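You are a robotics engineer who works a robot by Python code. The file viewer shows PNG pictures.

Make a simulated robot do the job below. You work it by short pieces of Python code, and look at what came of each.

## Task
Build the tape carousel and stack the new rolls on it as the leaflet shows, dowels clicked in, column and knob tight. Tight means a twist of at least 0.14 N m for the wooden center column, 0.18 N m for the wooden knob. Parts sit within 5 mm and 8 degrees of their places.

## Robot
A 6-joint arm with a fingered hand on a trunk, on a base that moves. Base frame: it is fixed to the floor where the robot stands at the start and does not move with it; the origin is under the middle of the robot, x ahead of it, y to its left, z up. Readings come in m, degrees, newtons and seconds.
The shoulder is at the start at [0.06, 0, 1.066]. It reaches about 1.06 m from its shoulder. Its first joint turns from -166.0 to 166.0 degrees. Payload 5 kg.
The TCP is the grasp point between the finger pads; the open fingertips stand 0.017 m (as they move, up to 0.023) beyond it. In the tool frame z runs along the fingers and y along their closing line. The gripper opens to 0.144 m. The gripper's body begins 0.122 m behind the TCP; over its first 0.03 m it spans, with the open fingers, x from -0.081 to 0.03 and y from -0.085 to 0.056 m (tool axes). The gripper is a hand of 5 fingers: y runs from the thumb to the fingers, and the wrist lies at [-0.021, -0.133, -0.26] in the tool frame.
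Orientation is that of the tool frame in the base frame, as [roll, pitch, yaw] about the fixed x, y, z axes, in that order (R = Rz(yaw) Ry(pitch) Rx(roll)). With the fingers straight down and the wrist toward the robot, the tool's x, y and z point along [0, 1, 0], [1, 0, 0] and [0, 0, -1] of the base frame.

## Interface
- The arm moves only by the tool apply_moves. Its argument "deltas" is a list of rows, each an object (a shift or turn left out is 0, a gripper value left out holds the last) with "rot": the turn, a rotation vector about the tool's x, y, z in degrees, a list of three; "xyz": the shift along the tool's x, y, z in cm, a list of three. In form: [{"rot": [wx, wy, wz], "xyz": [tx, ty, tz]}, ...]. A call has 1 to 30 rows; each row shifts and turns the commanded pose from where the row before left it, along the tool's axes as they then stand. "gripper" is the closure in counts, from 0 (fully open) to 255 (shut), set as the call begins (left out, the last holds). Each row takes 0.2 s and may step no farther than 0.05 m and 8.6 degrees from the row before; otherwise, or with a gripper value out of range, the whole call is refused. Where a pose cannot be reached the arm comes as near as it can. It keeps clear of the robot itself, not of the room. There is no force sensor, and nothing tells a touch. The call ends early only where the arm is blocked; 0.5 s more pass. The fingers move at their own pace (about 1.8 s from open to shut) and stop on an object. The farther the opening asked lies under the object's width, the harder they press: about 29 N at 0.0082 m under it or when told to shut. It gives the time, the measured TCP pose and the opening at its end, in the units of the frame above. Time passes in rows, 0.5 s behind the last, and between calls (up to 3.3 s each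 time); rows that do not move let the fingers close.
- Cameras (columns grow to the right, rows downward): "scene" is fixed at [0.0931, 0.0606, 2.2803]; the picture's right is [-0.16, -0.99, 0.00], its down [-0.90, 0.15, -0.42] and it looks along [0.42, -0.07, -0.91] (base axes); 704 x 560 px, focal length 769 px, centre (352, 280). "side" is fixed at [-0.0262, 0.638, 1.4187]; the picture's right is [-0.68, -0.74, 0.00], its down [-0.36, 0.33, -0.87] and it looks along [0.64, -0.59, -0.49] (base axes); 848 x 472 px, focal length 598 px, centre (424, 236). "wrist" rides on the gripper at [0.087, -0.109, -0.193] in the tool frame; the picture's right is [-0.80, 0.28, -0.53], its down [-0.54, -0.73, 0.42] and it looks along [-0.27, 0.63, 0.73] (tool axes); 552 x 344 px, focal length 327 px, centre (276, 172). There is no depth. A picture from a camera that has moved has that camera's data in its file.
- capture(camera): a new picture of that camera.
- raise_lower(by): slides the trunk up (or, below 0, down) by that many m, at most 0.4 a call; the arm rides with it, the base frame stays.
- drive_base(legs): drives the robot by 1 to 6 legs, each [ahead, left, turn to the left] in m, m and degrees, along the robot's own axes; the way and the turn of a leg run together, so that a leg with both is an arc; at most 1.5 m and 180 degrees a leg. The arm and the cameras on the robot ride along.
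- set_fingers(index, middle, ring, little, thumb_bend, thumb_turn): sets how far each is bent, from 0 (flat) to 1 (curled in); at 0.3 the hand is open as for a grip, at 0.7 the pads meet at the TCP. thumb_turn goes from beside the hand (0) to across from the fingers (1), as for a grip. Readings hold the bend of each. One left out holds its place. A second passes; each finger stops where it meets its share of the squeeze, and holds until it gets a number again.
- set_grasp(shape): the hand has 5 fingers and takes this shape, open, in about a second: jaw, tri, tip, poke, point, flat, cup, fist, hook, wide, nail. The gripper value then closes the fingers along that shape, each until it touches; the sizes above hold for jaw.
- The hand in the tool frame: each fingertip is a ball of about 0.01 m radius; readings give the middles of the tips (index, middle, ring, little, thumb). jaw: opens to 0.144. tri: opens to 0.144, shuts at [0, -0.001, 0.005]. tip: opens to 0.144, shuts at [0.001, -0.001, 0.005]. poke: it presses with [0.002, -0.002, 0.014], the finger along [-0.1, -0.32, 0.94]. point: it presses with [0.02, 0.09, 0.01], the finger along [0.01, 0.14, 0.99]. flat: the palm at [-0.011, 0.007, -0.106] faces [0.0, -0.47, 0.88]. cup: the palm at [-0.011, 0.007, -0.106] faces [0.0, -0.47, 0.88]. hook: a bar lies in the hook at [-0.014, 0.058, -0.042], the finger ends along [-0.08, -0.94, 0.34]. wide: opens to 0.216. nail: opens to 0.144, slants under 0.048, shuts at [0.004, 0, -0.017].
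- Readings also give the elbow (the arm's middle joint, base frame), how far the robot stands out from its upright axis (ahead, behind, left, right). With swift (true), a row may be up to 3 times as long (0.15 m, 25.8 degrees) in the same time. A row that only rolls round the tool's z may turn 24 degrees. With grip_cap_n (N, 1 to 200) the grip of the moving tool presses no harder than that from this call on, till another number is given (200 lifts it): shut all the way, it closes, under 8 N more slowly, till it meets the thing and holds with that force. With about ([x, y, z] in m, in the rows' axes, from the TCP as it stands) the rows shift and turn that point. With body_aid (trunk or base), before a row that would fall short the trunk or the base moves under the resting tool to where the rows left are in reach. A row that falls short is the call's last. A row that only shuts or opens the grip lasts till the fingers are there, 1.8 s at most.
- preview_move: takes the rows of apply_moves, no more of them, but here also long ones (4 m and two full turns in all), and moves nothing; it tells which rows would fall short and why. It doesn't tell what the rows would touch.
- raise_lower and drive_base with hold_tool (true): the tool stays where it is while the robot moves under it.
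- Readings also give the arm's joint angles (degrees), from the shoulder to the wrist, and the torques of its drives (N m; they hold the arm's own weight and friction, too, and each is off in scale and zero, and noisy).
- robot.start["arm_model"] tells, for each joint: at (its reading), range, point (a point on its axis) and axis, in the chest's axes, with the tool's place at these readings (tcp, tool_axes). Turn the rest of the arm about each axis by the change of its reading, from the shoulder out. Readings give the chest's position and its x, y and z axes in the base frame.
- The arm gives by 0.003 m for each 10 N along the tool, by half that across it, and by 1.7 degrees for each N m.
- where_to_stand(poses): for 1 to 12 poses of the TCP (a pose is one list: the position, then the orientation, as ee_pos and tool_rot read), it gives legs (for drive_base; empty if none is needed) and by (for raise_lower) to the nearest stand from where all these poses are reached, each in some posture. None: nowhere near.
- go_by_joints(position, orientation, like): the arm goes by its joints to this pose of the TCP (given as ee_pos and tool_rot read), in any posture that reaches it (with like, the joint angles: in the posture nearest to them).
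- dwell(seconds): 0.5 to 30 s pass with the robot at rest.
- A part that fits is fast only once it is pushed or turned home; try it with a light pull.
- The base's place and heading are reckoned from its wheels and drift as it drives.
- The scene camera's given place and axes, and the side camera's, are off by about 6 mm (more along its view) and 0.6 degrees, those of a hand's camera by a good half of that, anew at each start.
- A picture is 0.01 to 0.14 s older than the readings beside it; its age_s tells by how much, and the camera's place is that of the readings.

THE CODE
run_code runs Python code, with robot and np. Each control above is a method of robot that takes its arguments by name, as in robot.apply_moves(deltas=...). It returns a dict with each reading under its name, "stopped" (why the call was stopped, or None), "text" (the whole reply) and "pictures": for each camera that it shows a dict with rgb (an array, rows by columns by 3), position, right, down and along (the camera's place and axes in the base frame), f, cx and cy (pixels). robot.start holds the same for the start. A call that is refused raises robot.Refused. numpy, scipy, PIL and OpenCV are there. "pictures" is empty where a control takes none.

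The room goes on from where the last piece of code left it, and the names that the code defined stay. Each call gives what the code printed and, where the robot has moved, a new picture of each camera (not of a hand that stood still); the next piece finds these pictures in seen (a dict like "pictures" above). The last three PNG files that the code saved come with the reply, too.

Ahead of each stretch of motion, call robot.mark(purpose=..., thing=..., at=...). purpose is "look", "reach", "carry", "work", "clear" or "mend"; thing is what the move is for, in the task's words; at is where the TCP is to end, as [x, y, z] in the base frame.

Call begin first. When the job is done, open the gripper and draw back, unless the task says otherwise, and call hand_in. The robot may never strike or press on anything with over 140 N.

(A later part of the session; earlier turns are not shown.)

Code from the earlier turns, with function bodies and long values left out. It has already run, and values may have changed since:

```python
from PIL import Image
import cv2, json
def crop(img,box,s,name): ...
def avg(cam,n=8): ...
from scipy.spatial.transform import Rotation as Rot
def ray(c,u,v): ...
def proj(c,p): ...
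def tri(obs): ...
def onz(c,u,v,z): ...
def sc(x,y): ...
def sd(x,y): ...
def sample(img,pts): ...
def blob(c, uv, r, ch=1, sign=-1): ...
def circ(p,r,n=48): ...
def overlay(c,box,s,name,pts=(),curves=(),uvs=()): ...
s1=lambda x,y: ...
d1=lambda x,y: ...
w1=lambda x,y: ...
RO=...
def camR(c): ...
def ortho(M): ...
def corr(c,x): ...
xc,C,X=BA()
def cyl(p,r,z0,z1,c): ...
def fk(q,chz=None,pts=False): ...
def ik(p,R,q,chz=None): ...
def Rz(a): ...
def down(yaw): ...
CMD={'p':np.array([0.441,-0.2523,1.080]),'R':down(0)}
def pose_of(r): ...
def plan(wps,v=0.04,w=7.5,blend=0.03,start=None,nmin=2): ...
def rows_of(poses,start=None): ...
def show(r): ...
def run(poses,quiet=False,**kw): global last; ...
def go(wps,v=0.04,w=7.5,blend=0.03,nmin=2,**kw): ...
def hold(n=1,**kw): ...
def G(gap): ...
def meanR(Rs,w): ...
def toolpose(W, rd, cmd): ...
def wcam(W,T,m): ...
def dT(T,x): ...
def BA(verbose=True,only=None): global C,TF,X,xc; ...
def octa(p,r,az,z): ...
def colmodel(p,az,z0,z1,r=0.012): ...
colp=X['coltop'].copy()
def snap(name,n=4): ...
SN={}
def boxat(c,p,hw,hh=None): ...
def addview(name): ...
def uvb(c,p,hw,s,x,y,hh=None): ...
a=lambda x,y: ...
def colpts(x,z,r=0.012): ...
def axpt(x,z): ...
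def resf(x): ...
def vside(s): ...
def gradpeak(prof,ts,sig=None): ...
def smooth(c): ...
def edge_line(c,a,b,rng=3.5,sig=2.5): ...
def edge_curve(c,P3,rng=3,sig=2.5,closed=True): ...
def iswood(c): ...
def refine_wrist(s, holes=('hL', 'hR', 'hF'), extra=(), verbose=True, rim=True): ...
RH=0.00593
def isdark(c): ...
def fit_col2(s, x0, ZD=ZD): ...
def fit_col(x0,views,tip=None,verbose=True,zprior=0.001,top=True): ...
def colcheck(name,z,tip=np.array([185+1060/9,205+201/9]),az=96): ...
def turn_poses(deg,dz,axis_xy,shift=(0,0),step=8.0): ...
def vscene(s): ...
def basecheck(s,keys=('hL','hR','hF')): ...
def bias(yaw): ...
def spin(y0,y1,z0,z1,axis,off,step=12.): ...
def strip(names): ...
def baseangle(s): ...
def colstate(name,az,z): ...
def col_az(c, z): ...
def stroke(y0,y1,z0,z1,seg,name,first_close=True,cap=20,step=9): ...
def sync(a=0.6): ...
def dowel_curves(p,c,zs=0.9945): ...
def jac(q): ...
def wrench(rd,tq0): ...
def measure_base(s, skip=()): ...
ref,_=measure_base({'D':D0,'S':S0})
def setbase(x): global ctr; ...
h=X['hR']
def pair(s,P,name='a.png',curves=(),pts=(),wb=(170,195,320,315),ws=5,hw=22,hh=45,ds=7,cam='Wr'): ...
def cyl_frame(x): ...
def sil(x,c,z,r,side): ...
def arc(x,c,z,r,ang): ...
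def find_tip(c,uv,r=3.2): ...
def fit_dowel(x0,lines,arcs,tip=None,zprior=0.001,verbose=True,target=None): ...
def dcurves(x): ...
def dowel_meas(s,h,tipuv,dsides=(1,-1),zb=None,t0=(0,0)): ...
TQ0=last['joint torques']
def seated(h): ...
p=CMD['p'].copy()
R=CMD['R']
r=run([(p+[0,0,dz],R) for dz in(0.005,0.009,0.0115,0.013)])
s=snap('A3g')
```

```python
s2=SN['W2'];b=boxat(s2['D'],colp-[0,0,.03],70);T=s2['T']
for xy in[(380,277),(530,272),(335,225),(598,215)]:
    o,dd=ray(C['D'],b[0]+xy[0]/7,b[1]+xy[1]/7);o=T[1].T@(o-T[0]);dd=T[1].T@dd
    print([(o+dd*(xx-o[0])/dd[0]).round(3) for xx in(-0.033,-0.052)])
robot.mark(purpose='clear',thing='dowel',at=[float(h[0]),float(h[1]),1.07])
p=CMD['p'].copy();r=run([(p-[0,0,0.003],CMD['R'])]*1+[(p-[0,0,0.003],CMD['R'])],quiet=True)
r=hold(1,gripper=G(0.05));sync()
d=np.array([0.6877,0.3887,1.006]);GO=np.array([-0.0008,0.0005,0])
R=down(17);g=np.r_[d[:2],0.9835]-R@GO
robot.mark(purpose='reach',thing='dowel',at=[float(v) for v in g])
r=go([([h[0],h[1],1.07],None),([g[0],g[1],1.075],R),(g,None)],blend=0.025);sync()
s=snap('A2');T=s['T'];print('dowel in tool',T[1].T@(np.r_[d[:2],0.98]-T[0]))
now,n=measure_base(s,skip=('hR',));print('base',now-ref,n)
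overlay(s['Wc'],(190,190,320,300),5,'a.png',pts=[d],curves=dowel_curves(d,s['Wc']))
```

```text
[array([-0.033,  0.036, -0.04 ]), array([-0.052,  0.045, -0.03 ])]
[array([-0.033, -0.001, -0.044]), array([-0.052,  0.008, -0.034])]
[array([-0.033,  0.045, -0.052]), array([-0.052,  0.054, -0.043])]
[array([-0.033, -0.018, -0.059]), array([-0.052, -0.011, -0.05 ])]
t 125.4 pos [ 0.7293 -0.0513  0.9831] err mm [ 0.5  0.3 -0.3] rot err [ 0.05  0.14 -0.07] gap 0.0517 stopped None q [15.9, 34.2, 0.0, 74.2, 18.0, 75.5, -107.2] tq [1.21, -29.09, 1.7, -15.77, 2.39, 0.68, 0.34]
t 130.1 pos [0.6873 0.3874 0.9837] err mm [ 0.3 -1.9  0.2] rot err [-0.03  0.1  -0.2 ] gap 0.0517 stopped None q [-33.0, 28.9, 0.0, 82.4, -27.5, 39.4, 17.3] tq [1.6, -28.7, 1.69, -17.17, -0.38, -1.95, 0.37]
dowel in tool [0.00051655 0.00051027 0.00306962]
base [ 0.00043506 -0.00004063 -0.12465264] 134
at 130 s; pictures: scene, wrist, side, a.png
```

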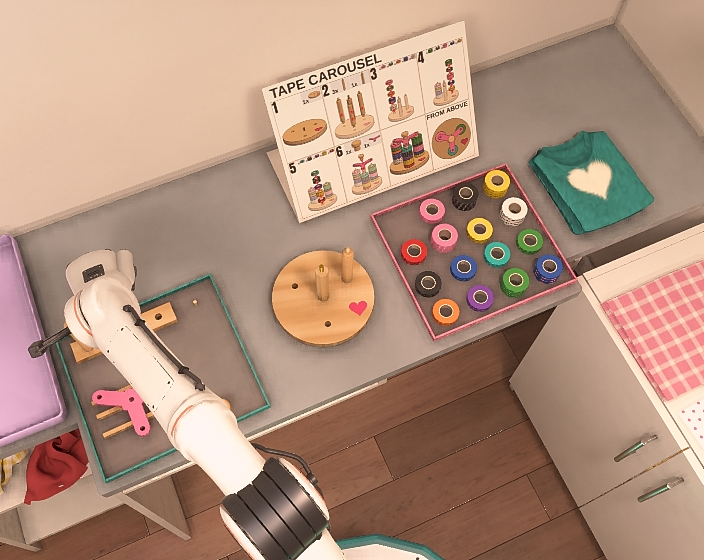

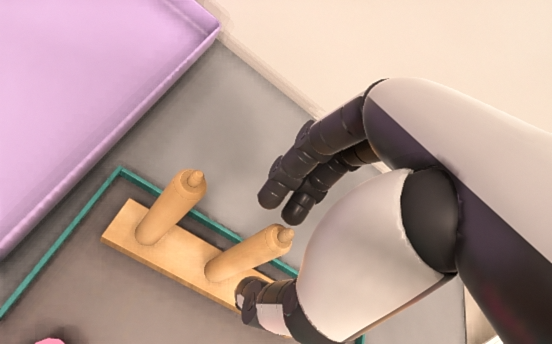

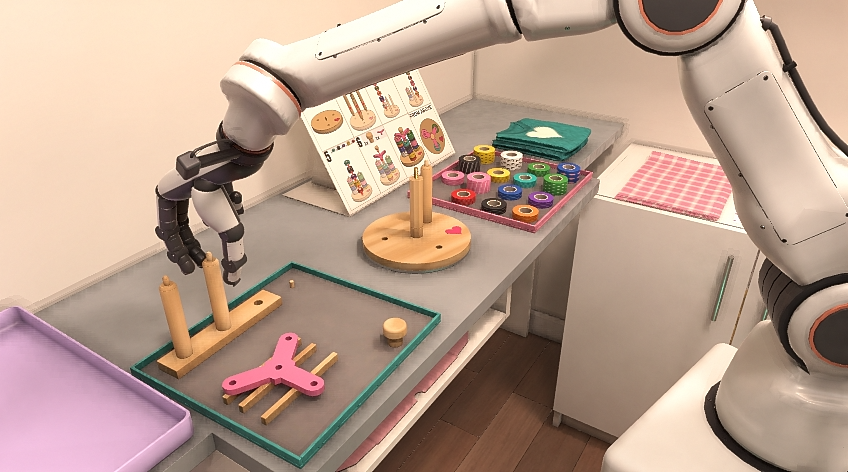

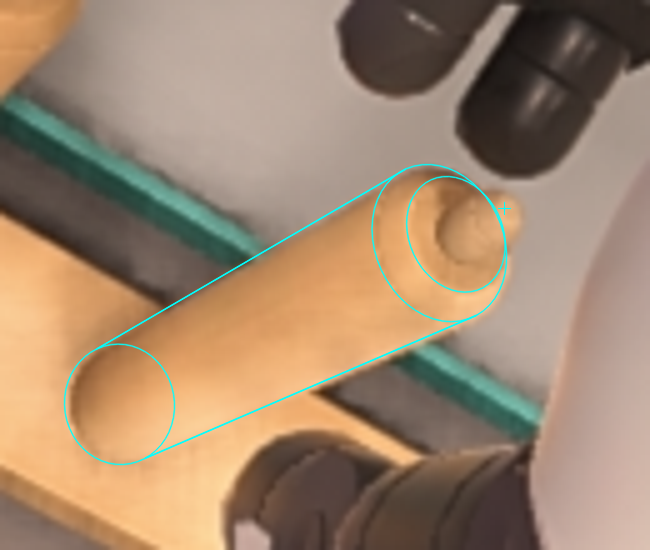

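```python
zg=T[0][2]
r=hold(1,gripper=255,grip_cap_n=20);print(r['fingertips'])
h=X['hL'];p=CMD['p'].copy();R=down(10);tg=np.r_[h[:2],1.0085]-R@np.array([-0.0005,0.0005,0])
robot.mark(purpose='carry',thing='dowel',at=[float(h[0]),float(h[1]),0.984])
ps=plan([(p+[0,0,0.03],None)],v=0.012)[:-1]
ps=ps+plan([(p+[0.002,-0.005,0.075],None),([tg[0],tg[1]+0.03,1.05],R),([tg[0],tg[1],1.035],None),(tg,None)],v=0.036,blend=0.02,start=ps[-1])
r=run(ps);sync();print(r['fingertips'])
s=snap('A2c');c=refine_wrist(s,holes=('hL','hF'));T=s['Tr'];pb=T[0]+T[1]@[0,0,zg-0.8795]
pair(s,h+[0,0,.06],curves=[circ(h,RH)],pts=[pb],ws=6,ds=8)
```

```text
t 132.2 pos [0.6873 0.3875 0.9839] err mm [ 0.1 -0.7  0.3] rot err [-0.02  0.07 -0.14] gap 0.0112 stopped None q [-33.0, 28.9, 0.0, 82.3, -27.5, 39.4, 17.3] tq [1.95, -28.46, 1.48, -16.79, -0.23, -1.67, 0.28]
[[0.013, 0.0108, 0.0075], [-0.0125, 0.0145, 0.0066], [-0.0341, -0.0104, -0.0786], [-0.0508, -0.0117, -0.0882], [0.0004, -0.0237, 0.0051]]
t 136.8 pos [0.7286 0.0546 1.0078] err mm [-0.5  2.2 -0.7] rot err [-0.49 -0.09 -0.1 ] gap 0.0121 stopped None q [-1.2, 17.7, 0.0, 94.9, 0.4, 35.7, -24.6] tq [0.59, -24.49, 1.35, -17.81, 0.6, -1.64, 0.43]
[[0.0129, 0.0116, 0.005], [-0.0123, 0.0127, 0.005], [-0.0359, -0.0063, -0.093], [-0.0535, -0.0072, -0.0994], [-0.0001, -0.0203, 0.0035]]
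refine 15 [-0.17 -0.55 -0.02] [-0.02  0.01 -0.  ] med res 0.06 tool [0.7284 0.054  1.0076]
at 137 s; pictures: scene, wrist, side, a.png
```

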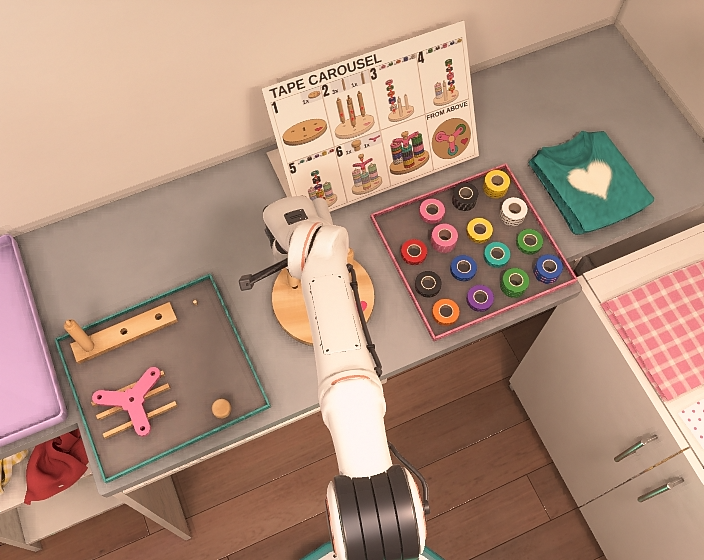

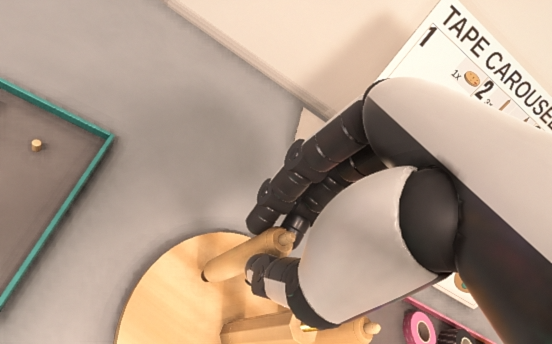

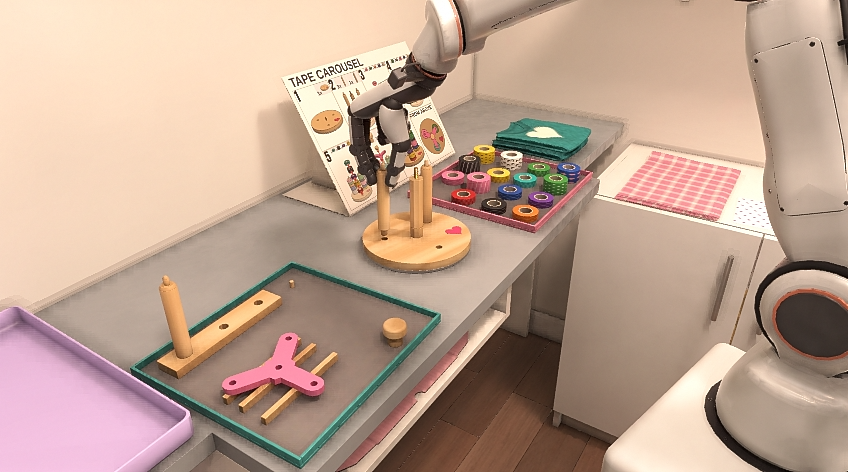

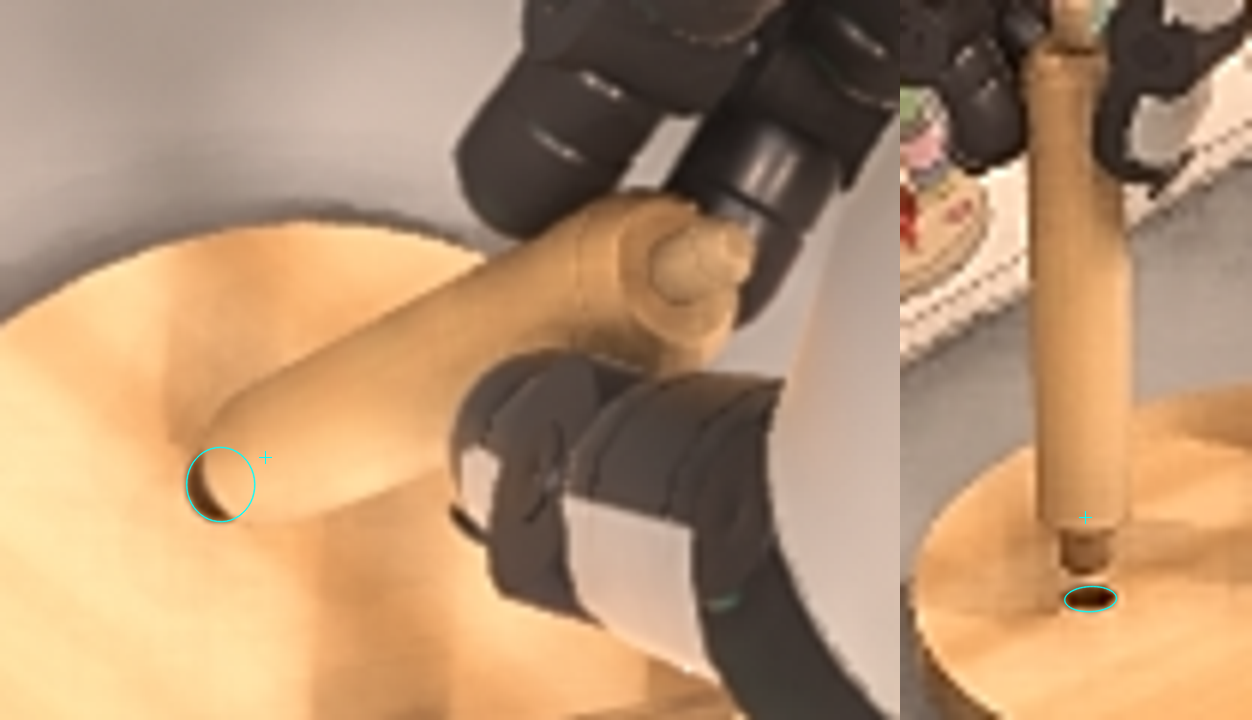

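```python
def dowel_meas(s,h,tipuv,Lb,dsides=(1,-1),t0=(0,0),zp=0.0007):
    c=s['Wr'];D=vside(s);T=s['Tr'];pb=T[0]+T[1]@[0,0,Lb]
    L=[(c,sd_,z0,z1,.0108) for sd_ in(1,-1) for z0,z1 in[(0.002,.018),(.018,.038)]]+[(c,-1,.04,.06,.0108)]+[(D,sd_,z0,z1,.0108) for sd_ in dsides for z0,z1 in[(0.003,.025),(.03,.05),(.05,.07)]]+[(D,sd_,-.009,-.003,.0055) for sd_ in dsides]
    x=fit_dowel(np.r_[pb,t0],L,[(c,0,.0108,[-60,-30,-10,10,30,60]),(D,0,.0108,[0])],tip=(c,np.array(tipuv)),target=h,zprior=zp)
    pair(s,h+[0,0,.06],curves=[circ(h,RH)]+dcurves(x),ws=5,ds=7);return x
Lb=zg-0.8795;print(Lb)
xd=dowel_meas(s,h,(170+737/6,195+245/6),Lb)
```

```text
0.10356944099145271
pin tip off mm [-0.75  1.53 11.55] tilt [ 0.18 -1.25] res [-0.1 -0.3  0.2  0.1  0.1  0.8 -0.4 -0.3 -0.1  0.3  0.1 -0.2  0.1  0.   0.4 -0.  -0.4 -0.1  0.7  0.4  0.6  0.  -0.1 -0.   0. ]
at 137 s; pictures: a.png
```

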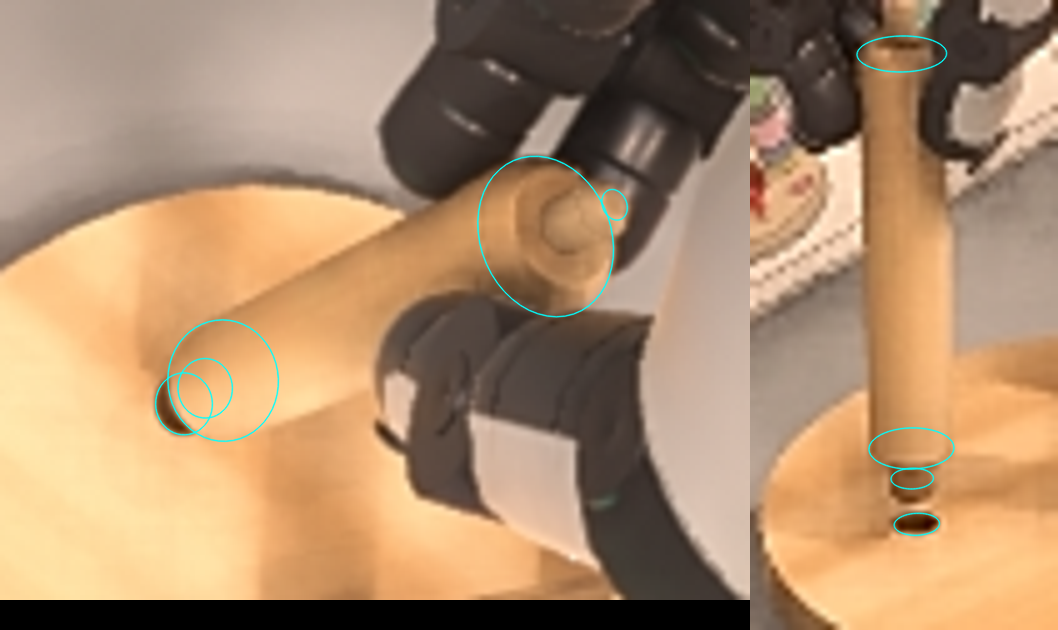

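```python
def insert_dowel(xd,h,corr_xy,name,holes,frac=0.8):
    TQ=last['joint torques'];T=s['Tr']
    pin=xd[:3]-cyl_frame(xd)[:,2]*0.012;pt=T[1].T@(pin-T[0]);P=CMD['p']+CMD['R']@pt
    Rn=Rot.from_rotvec([-frac*xd[3],-frac*xd[4],0]).as_matrix()@CMD['R'];pn=P+np.r_[corr_xy,0]-Rn@pt
    gap=xd[2]-h[2]  # shoulder above the base
    dz=np.linspace(0.001,gap-0.008,6);dz[1]=0.003
    r=run([(pn-[0,0,z],Rn) for z in dz]);w=wrench(r,TQ)[0];print('entered',w)
    if w[2]<-2.5: return False,TQ
    robot.mark(purpose='work',thing='dowel',at=[float(h[0]),float(h[1]),0.983])
    p=CMD['p'].copy()
    r=run([(p-[0,0,z],Rn) for z in(0.004,0.008,0.011,0.014,0.016,0.018)],gripper=255,grip_cap_n=28);w=wrench(r,TQ)[0];print('pressed',w)
    zs=r['ee_pos'][2];sn=snap(name+'p',2);refine_wrist(sn,holes=holes);pair(sn,h+[0,0,.06],name='b.png',curves=seated(h),ws=4,ds=6)
    p=CMD['p'].copy();e=zs-p[2]
    r=run([(p+[0,0,z],Rn) for z in(e*0.5,e,e+0.0025,e+0.004)]);w=wrench(r,TQ)[0];print('pulled',w,'rose mm',(r['ee_pos'][2]-zs)*1000)
    sn=snap(name+'q',2);refine_wrist(sn,holes=holes);pair(sn,h+[0,0,.06],name='c.png',curves=seated(h),ws=4,ds=6)
    return True,TQ
ok,TQ0=insert_dowel(xd,h,[0.0005,-0.0018],'A2',('hF',));print(ok)
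```

```text
t 138.3 pos [0.732  0.0515 0.9942] err mm [ 0.7 -0.7  1.7] rot err [ 0.14 -0.09  0.03] gap 0.0121 stopped None q [-0.9, 19.5, 0.0, 94.1, 1.0, 35.9, -25.3] tq [1.3, -24.61, 1.93, -16.38, 0.51, -1.6, 0.34]
entered [-1.02 -1.02 -0.61  0.03 -0.06  0.03]
t 139.8 pos [0.7321 0.0537 0.9824] err mm [0.8 1.5 7.9] rot err [ 0.01 -0.51 -0.07] gap 0.0115 stopped None q [-0.9, 20.1, 0.0, 95.1, 2.2, 33.7, -25.4] tq [2.19, -16.92, 1.27, -10.74, 0.04, -0.66, 0.23]
pressed [ -0.9   -2.05 -11.83   0.06  -0.05  -0.06]
refine 9 [ 0.82 -0.35  0.46] [-0.02 -0.03  0.02] med res 0.27 tool [0.7322 0.0527 0.9807]
t 141.1 pos [0.7323 0.0514 0.9845] err mm [ 1.  -0.8 -1.9] rot err [ 0.04 -0.1  -0.07] gap 0.011 stopped None q [-0.9, 19.9, 0.0, 95.0, 1.8, 34.4, -25.4] tq [1.18, -29.18, 1.38, -19.49, 0.83, -2.02, 0.41]
pulled [-1.87 -0.87  6.25  0.05 -0.06  0.06] rose mm 2.0999999999999908
refine 8 [-0.21 -0.39 -0.06] [-0.01  0.01  0.  ] med res 0.05 tool [0.7313 0.0515 0.9847]
True
at 141 s; pictures: scene, wrist, side, b.png, c.png
```

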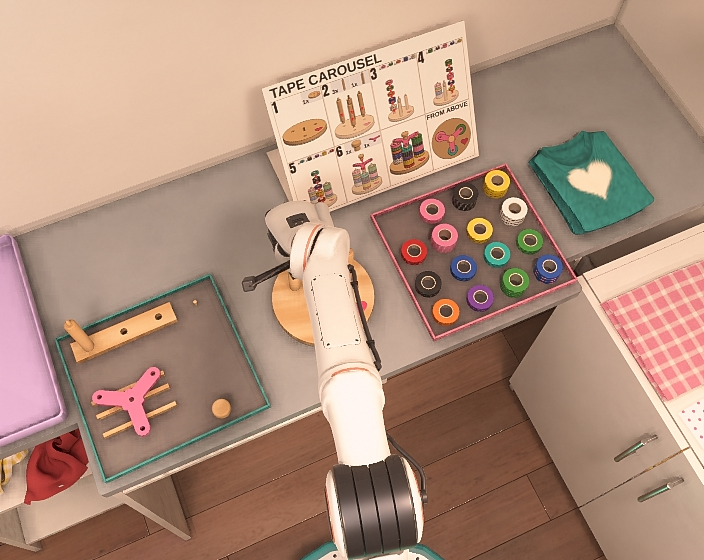

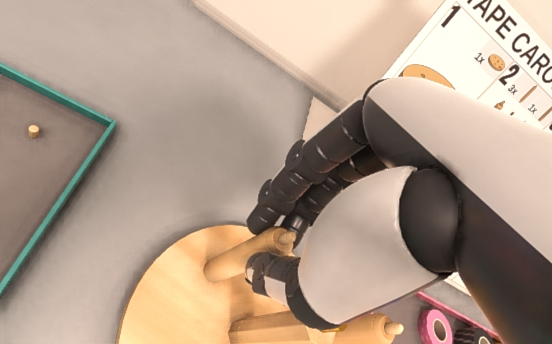

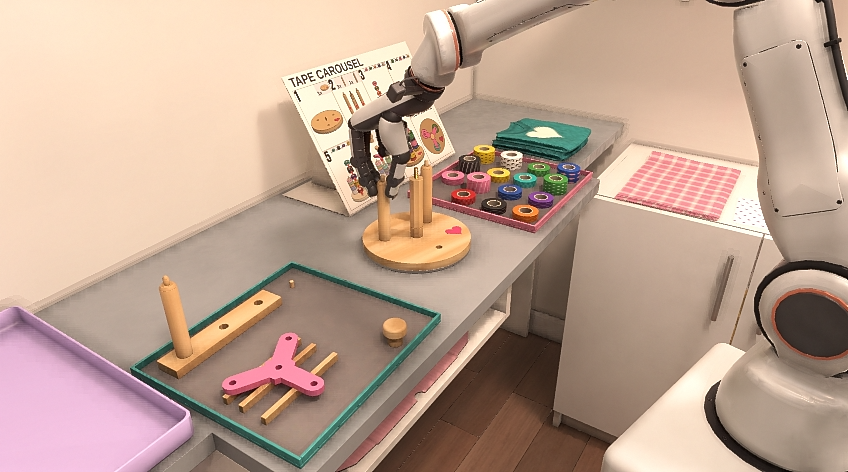

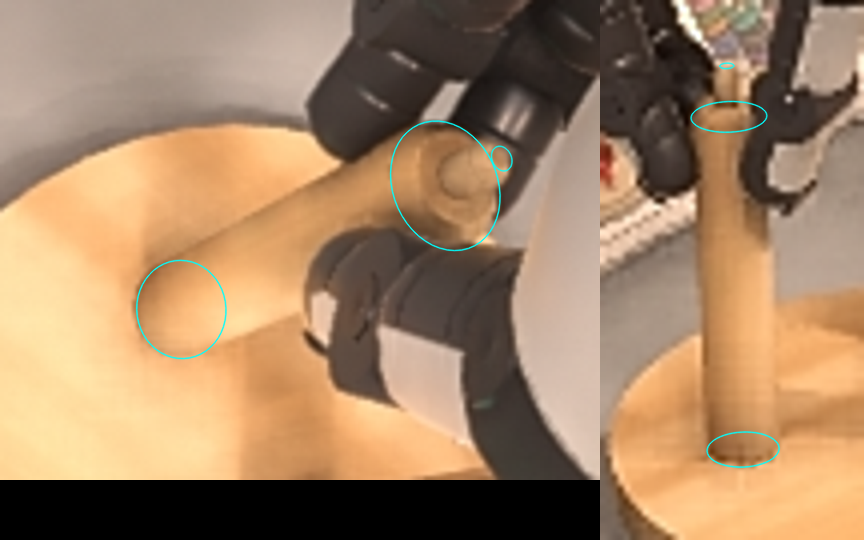

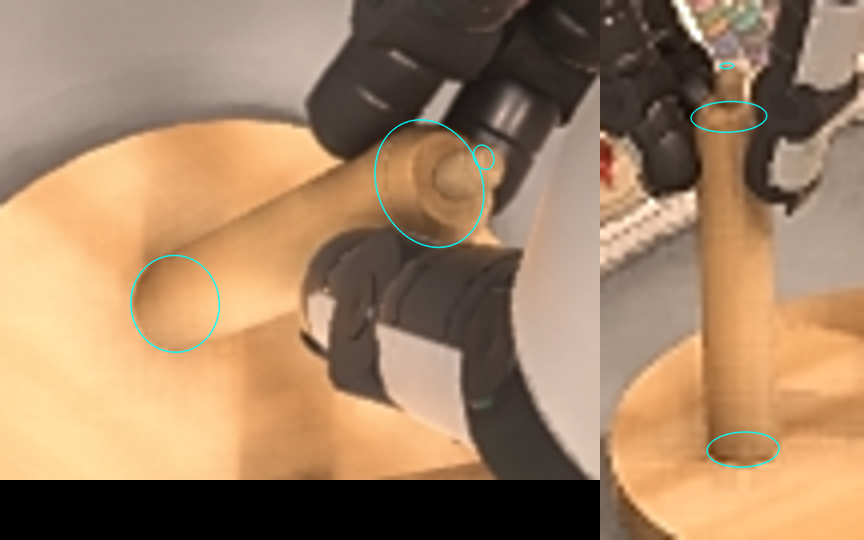

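```python
robot.mark(purpose='clear',thing='dowel',at=[float(h[0]),float(h[1]),1.07])
p=CMD['p'].copy();r=run([(p-[0,0,0.002],CMD['R'])],quiet=True)
r=hold(1,gripper=G(0.05));sync()
d=np.array([0.6675,0.4558,1.006]);R=down(17);g=np.r_[d[:2],0.9835]-R@GO
robot.mark(purpose='reach',thing='dowel',at=[float(v) for v in g])
r=go([([h[0],h[1],1.07],None),([g[0],g[1],1.075],R),(g,None)],blend=0.025);sync()
s=snap('A1');T=s['T'];off=T[1].T@(np.r_[d[:2],0.98]-T[0]);print('dowel in tool',off);zg=T[0][2]
now,n=measure_base(s,skip=('hR','hL'));print('base',now-ref,n)
overlay(s['Wc'],(190,190,320,300),4,'b.png',pts=[d],curves=dowel_curves(d,s['Wc']))
assert np.abs(off[:2]).max()<0.003
r=hold(1,gripper=255,grip_cap_n=20);print(r['fingertips'])
h=X['hF'];p=CMD['p'].copy();R=down(-70);tg=np.r_[h[:2],1.0085]-R@np.array([-0.0005,0.0005,0])
robot.mark(purpose='carry',thing='dowel',at=[float(h[0]),float(h[1]),0.984])
ps=plan([(p+[0,0,0.03],None)],v=0.012)[:-1]
ps=ps+plan([(p+[-0.005,-0.005,0.085],None),([0.615,0.15,1.08],down(-35)),([0.615,0.02,1.07],R),([tg[0],tg[1],1.05],None),(tg,None)],v=0.036,blend=0.02,start=ps[-1])
print(np.array([a for a,b in ps])[-10:].round(3))
r=run(ps);sync();print(r['fingertips'])
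s=snap('A1c');c=refine_wrist(s,holes=('hF',));T=s['Tr'];pb=T[0]+T[1]@[0,0,zg-0.8795]
pair(s,h+[0,0,.06],curves=[circ(h,RH)],pts=[pb],ws=6,ds=8)
```

```text
t 143.2 pos [0.7315 0.0508 0.9854] err mm [ 0.2 -1.4  1. ] rot err [ 0.04 -0.1  -0.07] gap 0.05 stopped None q [-0.9, 19.9, 0.0, 94.9, 1.7, 34.6, -25.4] tq [1.25, -25.34, 1.27, -17.09, 0.62, -1.7, 0.28]
t 147.7 pos [0.6664 0.4547 0.9836] err mm [-0.4 -1.7  0.1] rot err [ 0.07  0.12 -0.2 ] gap 0.05 stopped None q [-39.0, 32.5, 0.0, 76.6, -32.8, 44.0, 23.9] tq [1.65, -29.95, 1.33, -17.51, -0.53, -1.76, 0.36]
dowel in tool [0.00019913 0.00133914 0.00365285]
base [ 0.00041052  0.00006564 -0.01604895] 89
t 149.6 pos [0.6667 0.4545 0.9828] err mm [ 0.1 -0.9 -0.8] rot err [ 0.05  0.09 -0.14] gap 0.014 stopped None q [-39.1, 32.6, 0.0, 76.6, -32.8, 44.0, 24.0] tq [1.51, -29.92, 1.33, -17.22, -0.61, -1.82, 0.36]
[[0.0136, 0.018, 0.0048], [-0.0131, 0.0172, 0.0061], [-0.0343, -0.0099, -0.0822], [-0.0515, -0.0105, -0.0911], [0.0006, -0.0165, 0.0035]]
[[0.624 0.21  1.078]
 [0.619 0.174 1.079]
 [0.615 0.139 1.079]
 [0.615 0.111 1.077]
 [0.615 0.083 1.075]
 [0.615 0.055 1.073]
 [0.616 0.027 1.07 ]
 [0.635 0.004 1.051]
 [0.64  0.    1.023]
 [0.64  0.    1.008]]
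t 154.5 pos [0.6419 0.0012 1.0086] err mm [1.9 0.8 0.1] rot err [0.  0.  0.4] gap 0.012 stopped None q [-12.9, 15.8, 0.0, 97.4, -62.9, 79.4, 76.3] tq [2.16, -21.75, 1.14, -15.21, -1.83, -0.52, 0.34]
[[0.0116, 0.0181, 0.0051], [-0.0125, 0.0159, 0.006], [-0.0353, -0.0054, -0.0927], [-0.0529, -0.0079, -0.0994], [0.0005, -0.0147, 0.0034]]
refine 58 [-1.6  -0.69 -0.74] [0.01 0.06 0.04] med res 0.09 tool [0.6401 0.0006 1.0079]
at 154 s; pictures: scene, wrist, side, b.png, a.png
```

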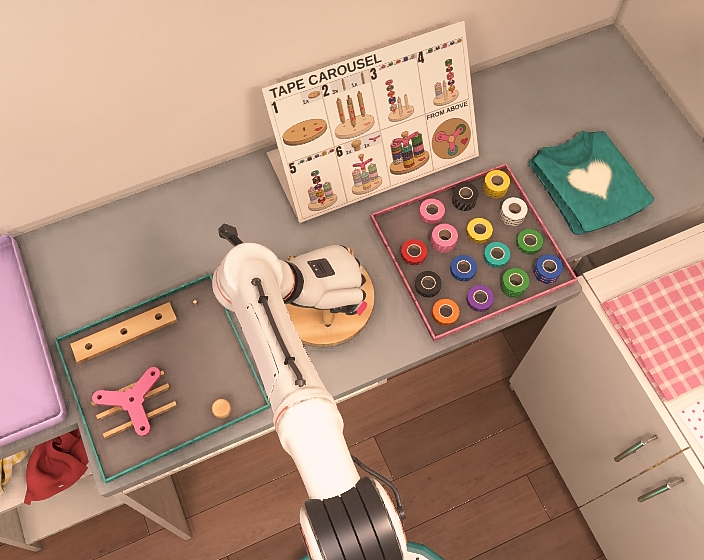

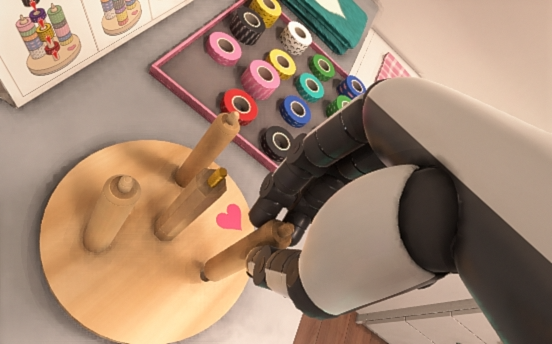

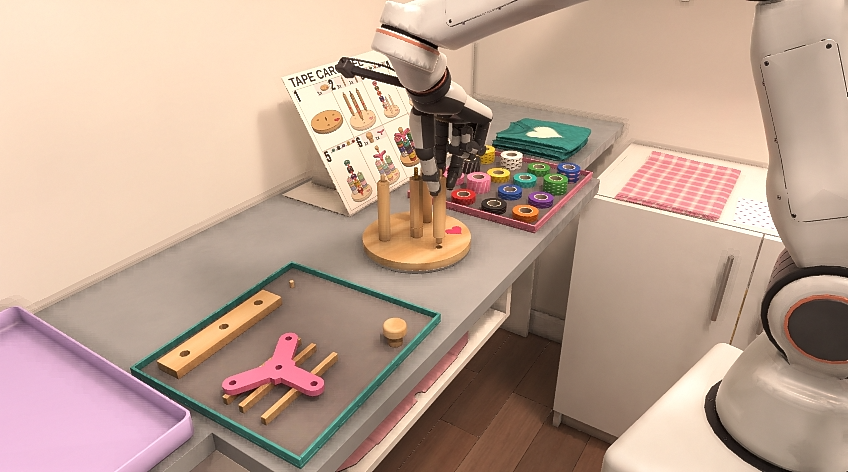

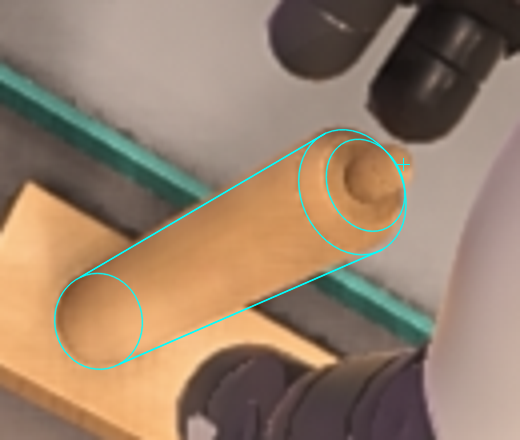

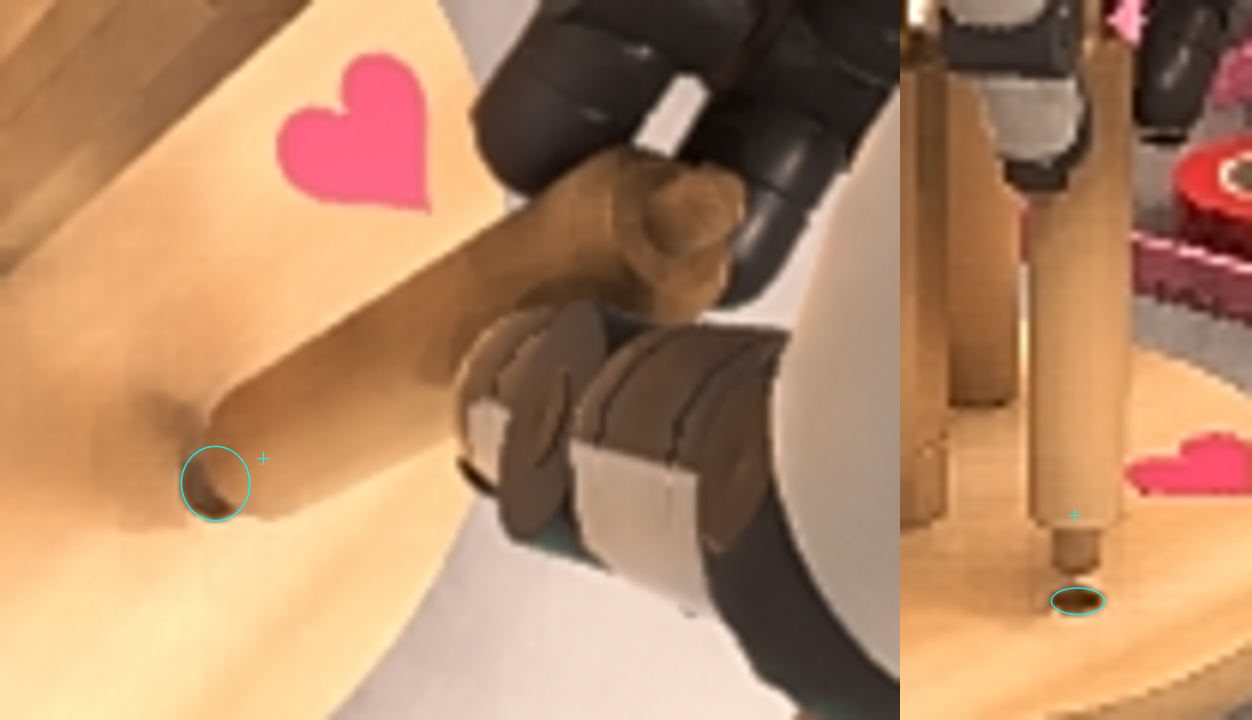

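```python
xd=dowel_meas(s,h,(170+730/6,195+195/6),zg-0.8795)
pin=xd[:3]-cyl_frame(xd)[:,2]*0.012;off=(pin-h)[:2]
assert np.linalg.norm(off)<0.0025 and np.abs(xd[3:5]).max()<0.05
ok,TQ0=insert_dowel(xd,h,-off,'A1',());print(ok)
```

```text
pin tip off mm [ 0.92 -0.35 10.76] tilt [0.55 0.71] res [ 0.1  0.1 -0.1 -0.   0.   0.2  0.3 -0.5 -0.  -0.  -0.   0.1 -0.1  0.2  0.3 -0.3 -0.2  0.2 -0.1  0.5  0.4  0.1  0.1  0.  -0. ]
t 156.0 pos [0.6398 0.0014 0.9943] err mm [ 0.7 -0.7  0.5] rot err [ 0.3  -0.22 -0.02] gap 0.0124 stopped None q [-13.3, 16.1, 0.0, 99.2, -63.2, 77.4, 79.5] tq [2.01, -21.0, 1.39, -14.28, -1.64, -0.42, 0.38]
entered [-0.09  0.17 -1.57 -0.03 -0.03 -0.06]
t 157.7 pos [0.6403 0.0018 0.9844] err mm [ 1.2 -0.3  8.6] rot err [ 0.09 -0.52 -0.02] gap 0.0124 stopped None q [-13.3, 16.8, 0.0, 100.0, -63.4, 75.9, 81.4] tq [2.25, -14.26, 1.49, -8.93, -0.12, -0.16, 0.28]
pressed [  0.32   0.07 -14.14   0.02  -0.04  -0.11]
refine 38 [-0.44 -0.4   2.29] [-0.02  0.01 -0.01] med res 0.07 tool [0.6395 0.0017 0.9842]
t 159.0 pos [0.6395 0.0035 0.9856] err mm [ 0.4  1.4 -2.8] rot err [ 0.17  0.15 -0.02] gap 0.0116 stopped None q [-13.3, 16.7, 0.0, 99.7, -63.3, 76.6, 80.5] tq [1.2, -26.21, 1.72, -17.81, -2.58, -0.69, 0.55]
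pulled [-0.25  1.27  7.42 -0.08 -0.06 -0.11] rose mm 1.1999999999999789
refine 40 [-0.05 -0.44 -0.34] [-0.01  0.03 -0.01] med res 0.12 tool [0.6395 0.0022 0.9858]
True
at 159 s; pictures: scene, wrist, side, a.png, b.png, c.png
```

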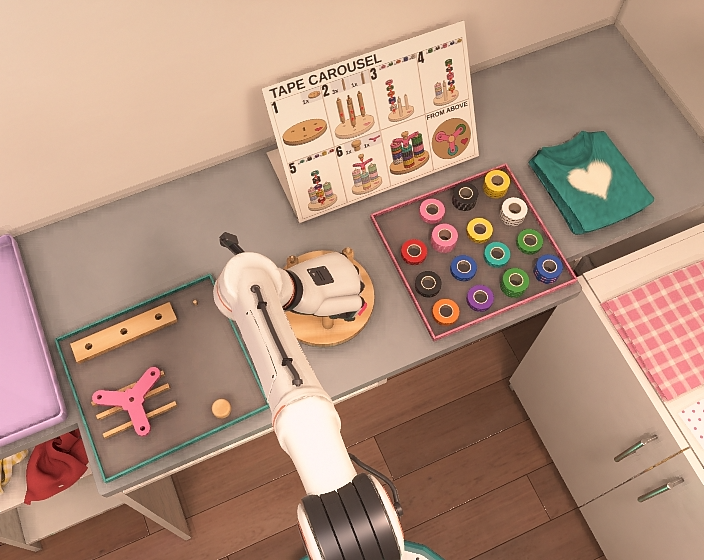

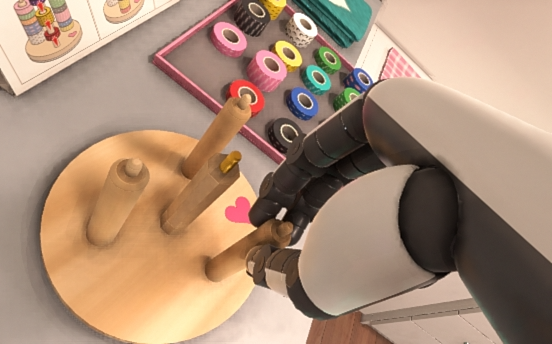

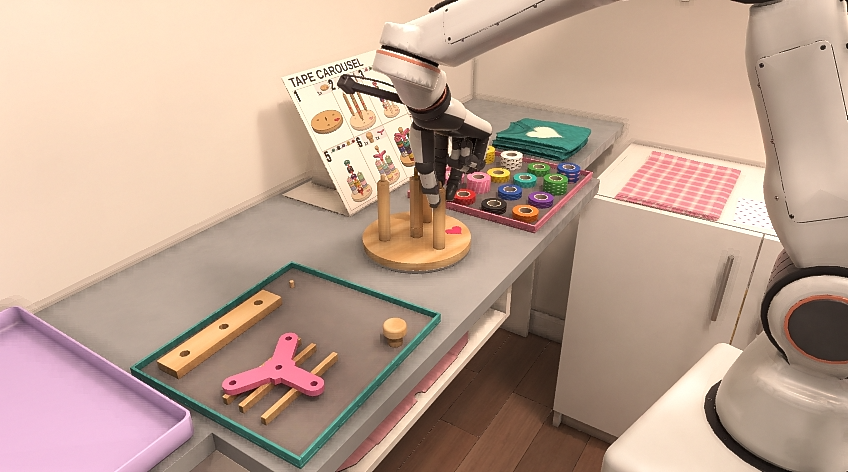

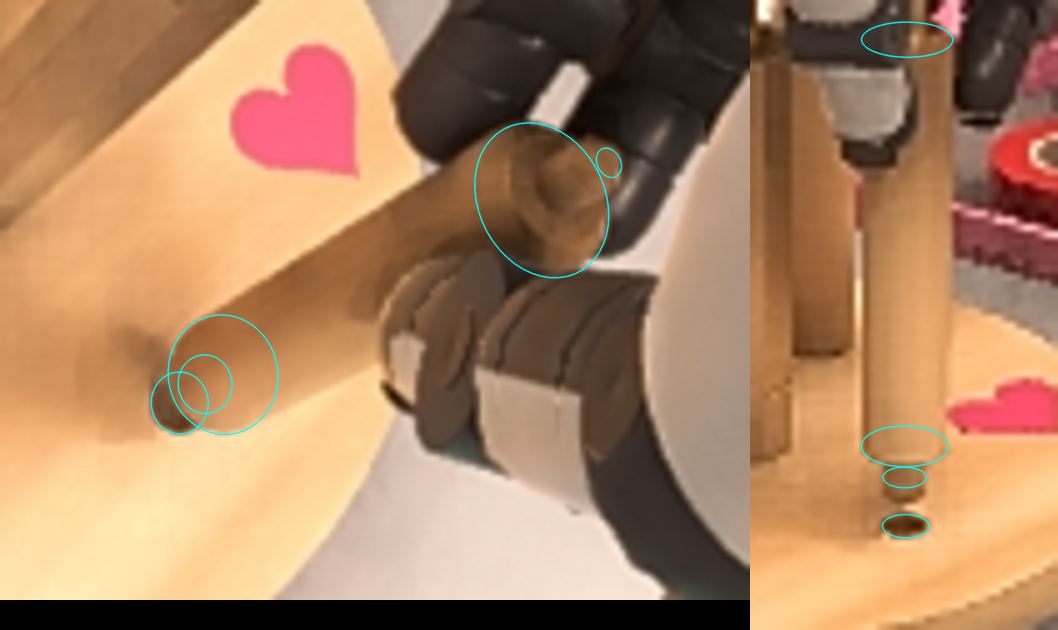

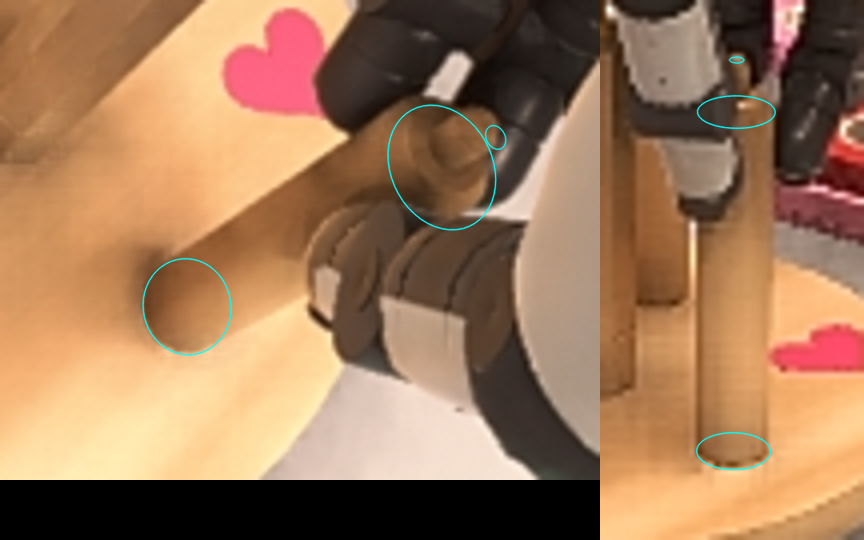

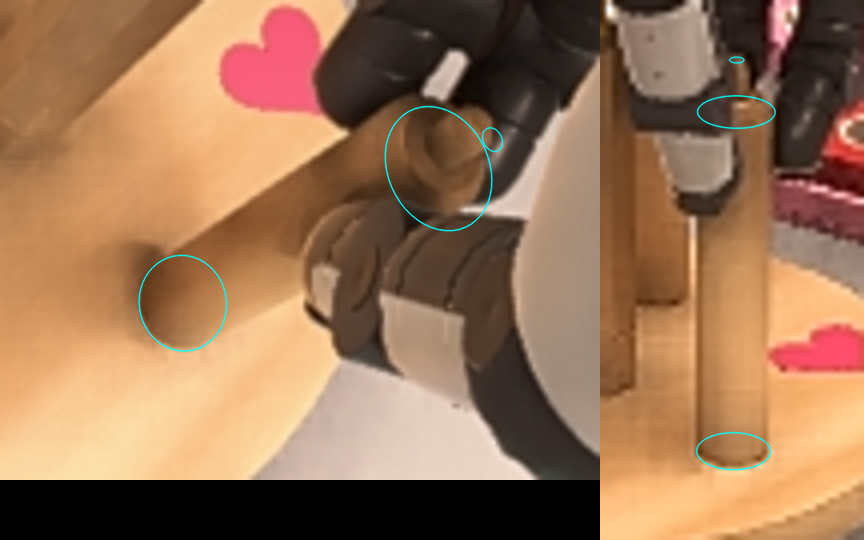

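```python
def rectify(c,u0,u1,v0,v1,sc_):
    Wd=int((u1-u0)*0.42*sc_);Hd=int((v1-v0)*0.30*sc_);u,v=np.meshgrid(np.linspace(u0,u1,Wd),np.linspace(v0,v1,Hd))
    P=X['lfTL']+u[...,None]*(X['lfTR']-X['lfTL'])+v[...,None]*(X['lfBL']-X['lfTL']);q=proj(c,P.reshape(-1,3)).reshape(Hd,Wd,2).astype(np.float32)-0.5
    return cv2.remap(c['rgb'],q[...,0],q[...,1],cv2.INTER_CUBIC)
A=rectify(C['S'],0.5,1,0.12,1,3200);B=rectify(C['W0'],0.5,1,0.12,1,3200)
Image.fromarray(np.hstack([A,B])).save('a.png')
A=rectify(SN['C8']['Wr'],0,0.5,0.55,1,3200);B=rectify(SN['A1c']['Wr'],0,0.5,0.55,1,3200)
Image.fromarray(np.hstack([A,B])).save('b.png')
```

```text
at 159 s; pictures: a.png, b.png
```

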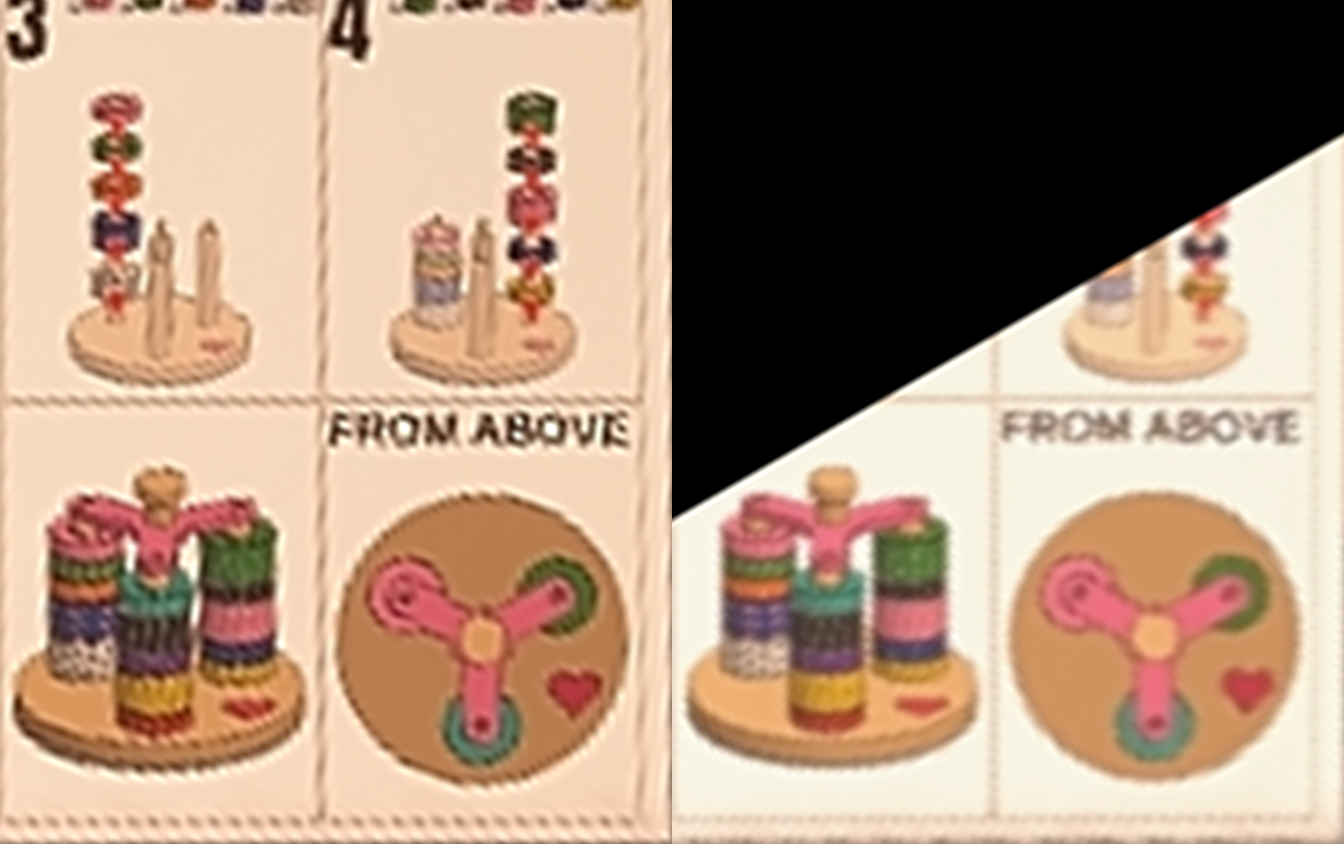

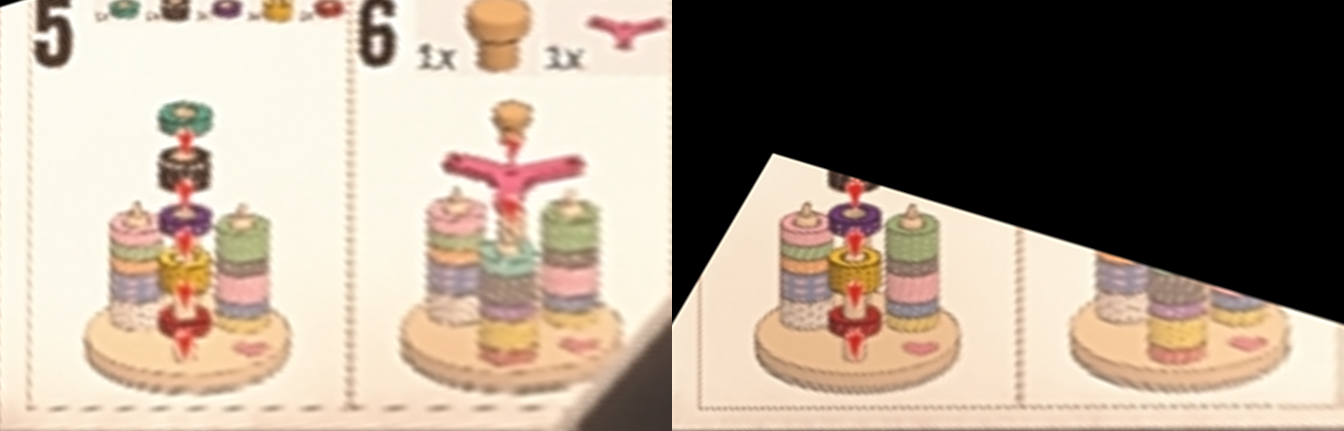

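```python
STACK={'hL':['white','blueW','orange','greenN','pinkN'],'hR':['yellowN','blueN','pinkW','blackN','greenW'],'hF':['red','yellowW','purple','blackW','teal']}
PYAW={'hL':22,'hR':30,'hF':-90}
WIDE={'yellowW','blackW','white','pinkW','blueW','greenW'};RP={k:X[k].copy() for k in RO}
FLOOR=0.8644;RR=0.0255
ptB=X['ptA']+X['ptC']-X['ptD'];RIM=[X['ptA'],X['ptD'],X['ptC'],ptB]
def hand_spheres(gap):
    yt=gap/2+0.0095;S=[]
    for x in(0.0125,-0.0125): S+=[(x,yt,0.006,.0105),(x,yt+.008,-.002,.011),(x,yt+.016,-.012,.012),(x,yt+.024,-.028,.011),(x,yt+.033,-.044,.013)]
    S+=[(0,-yt-.002,.004,.012),(0,-yt-.006,-.007,.012),(0,-yt-.012,-.018,.013),(0,-yt-.013,-.04,.012),(-.035,.036,-.05,.011),(-.035,0,-.054,.011)]
    return np.array(S)
def gripz(k): return 0.8905 if k in WIDE else 0.8825
def clearance(k,yaw,left,gap=0.061):
    S=hand_spheres(gap);P=np.r_[RP[k][:2],gripz(k)]+S[:,:3]@down(yaw).T;m=1
    for o in left:
        if o==k:continue
        dr=np.linalg.norm(P[:,:2]-RP[o][:2],axis=1)-RR;dz=P[:,2]-RP[o][2]
        d=np.where(dz>0,np.hypot(np.maximum(dr,0),dz),dr)-S[:,3];m=min(m,d.min())
    for i in range(4):
        a,b=RIM[i][:2],RIM[(i+1)%4][:2];t=np.clip((P[:,:2]-a)@(b-a)/((b-a)@(b-a)),0,1);dr=np.linalg.norm(P[:,:2]-a-t[:,None]*(b-a),axis=1)-0.002;dz=P[:,2]-0.8745
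        d=np.where(dz>0,np.hypot(np.maximum(dr,0),dz),dr)-S[:,3];m=min(m,d.min())
    return m
left=list(RO);ys=np.arange(-100,71,10)
print('         ',' '.join(f'{y:4d}' for y in ys))
for hk,l in STACK.items():
    for k in l:
        row=[]
        for y in ys:
            p=np.r_[RP[k][:2],gripz(k)];qg=np.array([30,35,0,80,0,40,0.]) ;q,e=ik(p,down(-20),qg)
            for yy in np.linspace(-20,y,4)[1:]: q,e=ik(p,down(yy),q)
            row.append(f'{clearance(k,y,left)*1000:4.0f}' if e<1e-4 and q[3]>25 else '   x')
        print(f'{k:9s}',' '.join(row),RP[k].round(3));left.remove(k)
```

```text
-100  -90  -80  -70  -60  -50  -40  -30  -20  -10    0   10   20   30   40   50   60   70
white        x    x    x    x   -0   -0   -0    1   -5  -11    x    x    x    x    x    x    x    x [ 0.827 -0.419  0.894]
blueW       -0   -4   -6   -6   -3   -0   -0    1   -0   -3   -3   -2   -2   -4    x    x    x    x [ 0.687 -0.454  0.894]
orange      -6   -7   -8   -8   -7   -6   -2   -2   -6   -8  -10   -8   -8   -9   -9   -7   -5   -7 [ 0.632 -0.232  0.879]
greenN       x   -8   -7   -8   -8   -8   -6   -4    0    5   11   18    x    x    x    x    x    x [ 0.757 -0.436  0.879]
pinkN        x    x    x  -12  -12  -12   -6   -8   -9   -9  -11  -13  -10    x    x    x    x    x [ 0.859 -0.253  0.88 ]
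yellowN      x   -6   -7   -5   -1    7   11    2   -7  -12  -12  -14  -15    x    x    x    x    x [ 0.799 -0.34   0.879]
blueN       -5   -6   -5   -5   -6   -4    0    7   -3  -12  -12  -12  -12  -12  -12  -12   -3    x [ 0.72  -0.288  0.879]
pinkW        0   -4   -5   -5   -4   -0    5   12   17   19   25   33   30   23   16    x    x    x [ 0.789 -0.263  0.894]
blackN      -8   -8   -8   -8   -8   -8   -7   -3   -3   -6   -6   -4   -6   -6   -4   -6   -8   -9 [ 0.697 -0.211  0.879]
greenW       5    2   -1   -0    2    7    7    3   -1   -3   -4   -2   -2   -4   -3    0    4    x [ 0.669 -0.38   0.894]
red         -6   -8   -8   -8   -8   -6   -3    2    7   13   20   22   15    9    3   -2   -5    x [ 0.771 -0.197  0.879]
yellowW      x    x    x    x    x    x    x    x    x    x    x    x    x    x    x    x    x    x [ 0.898 -0.399  0.894]
purple       1    7   14   21   16    9    3   -2   -6   -8   -8   -8   -8   -8   -8   -5   -1    4 [ 0.65  -0.306  0.88 ]
blackW       x    x    x    x    x    3    0   -1   -1   -0    x    x    x    x    x    x    x    x [ 0.879 -0.327  0.894]
teal        54   53   53   53   53   54   57   62   60   56   53   52   52   54   57    x    x    x [ 0.739 -0.362  0.879]
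at 159 s; pictures: none, as the robot has not moved
```

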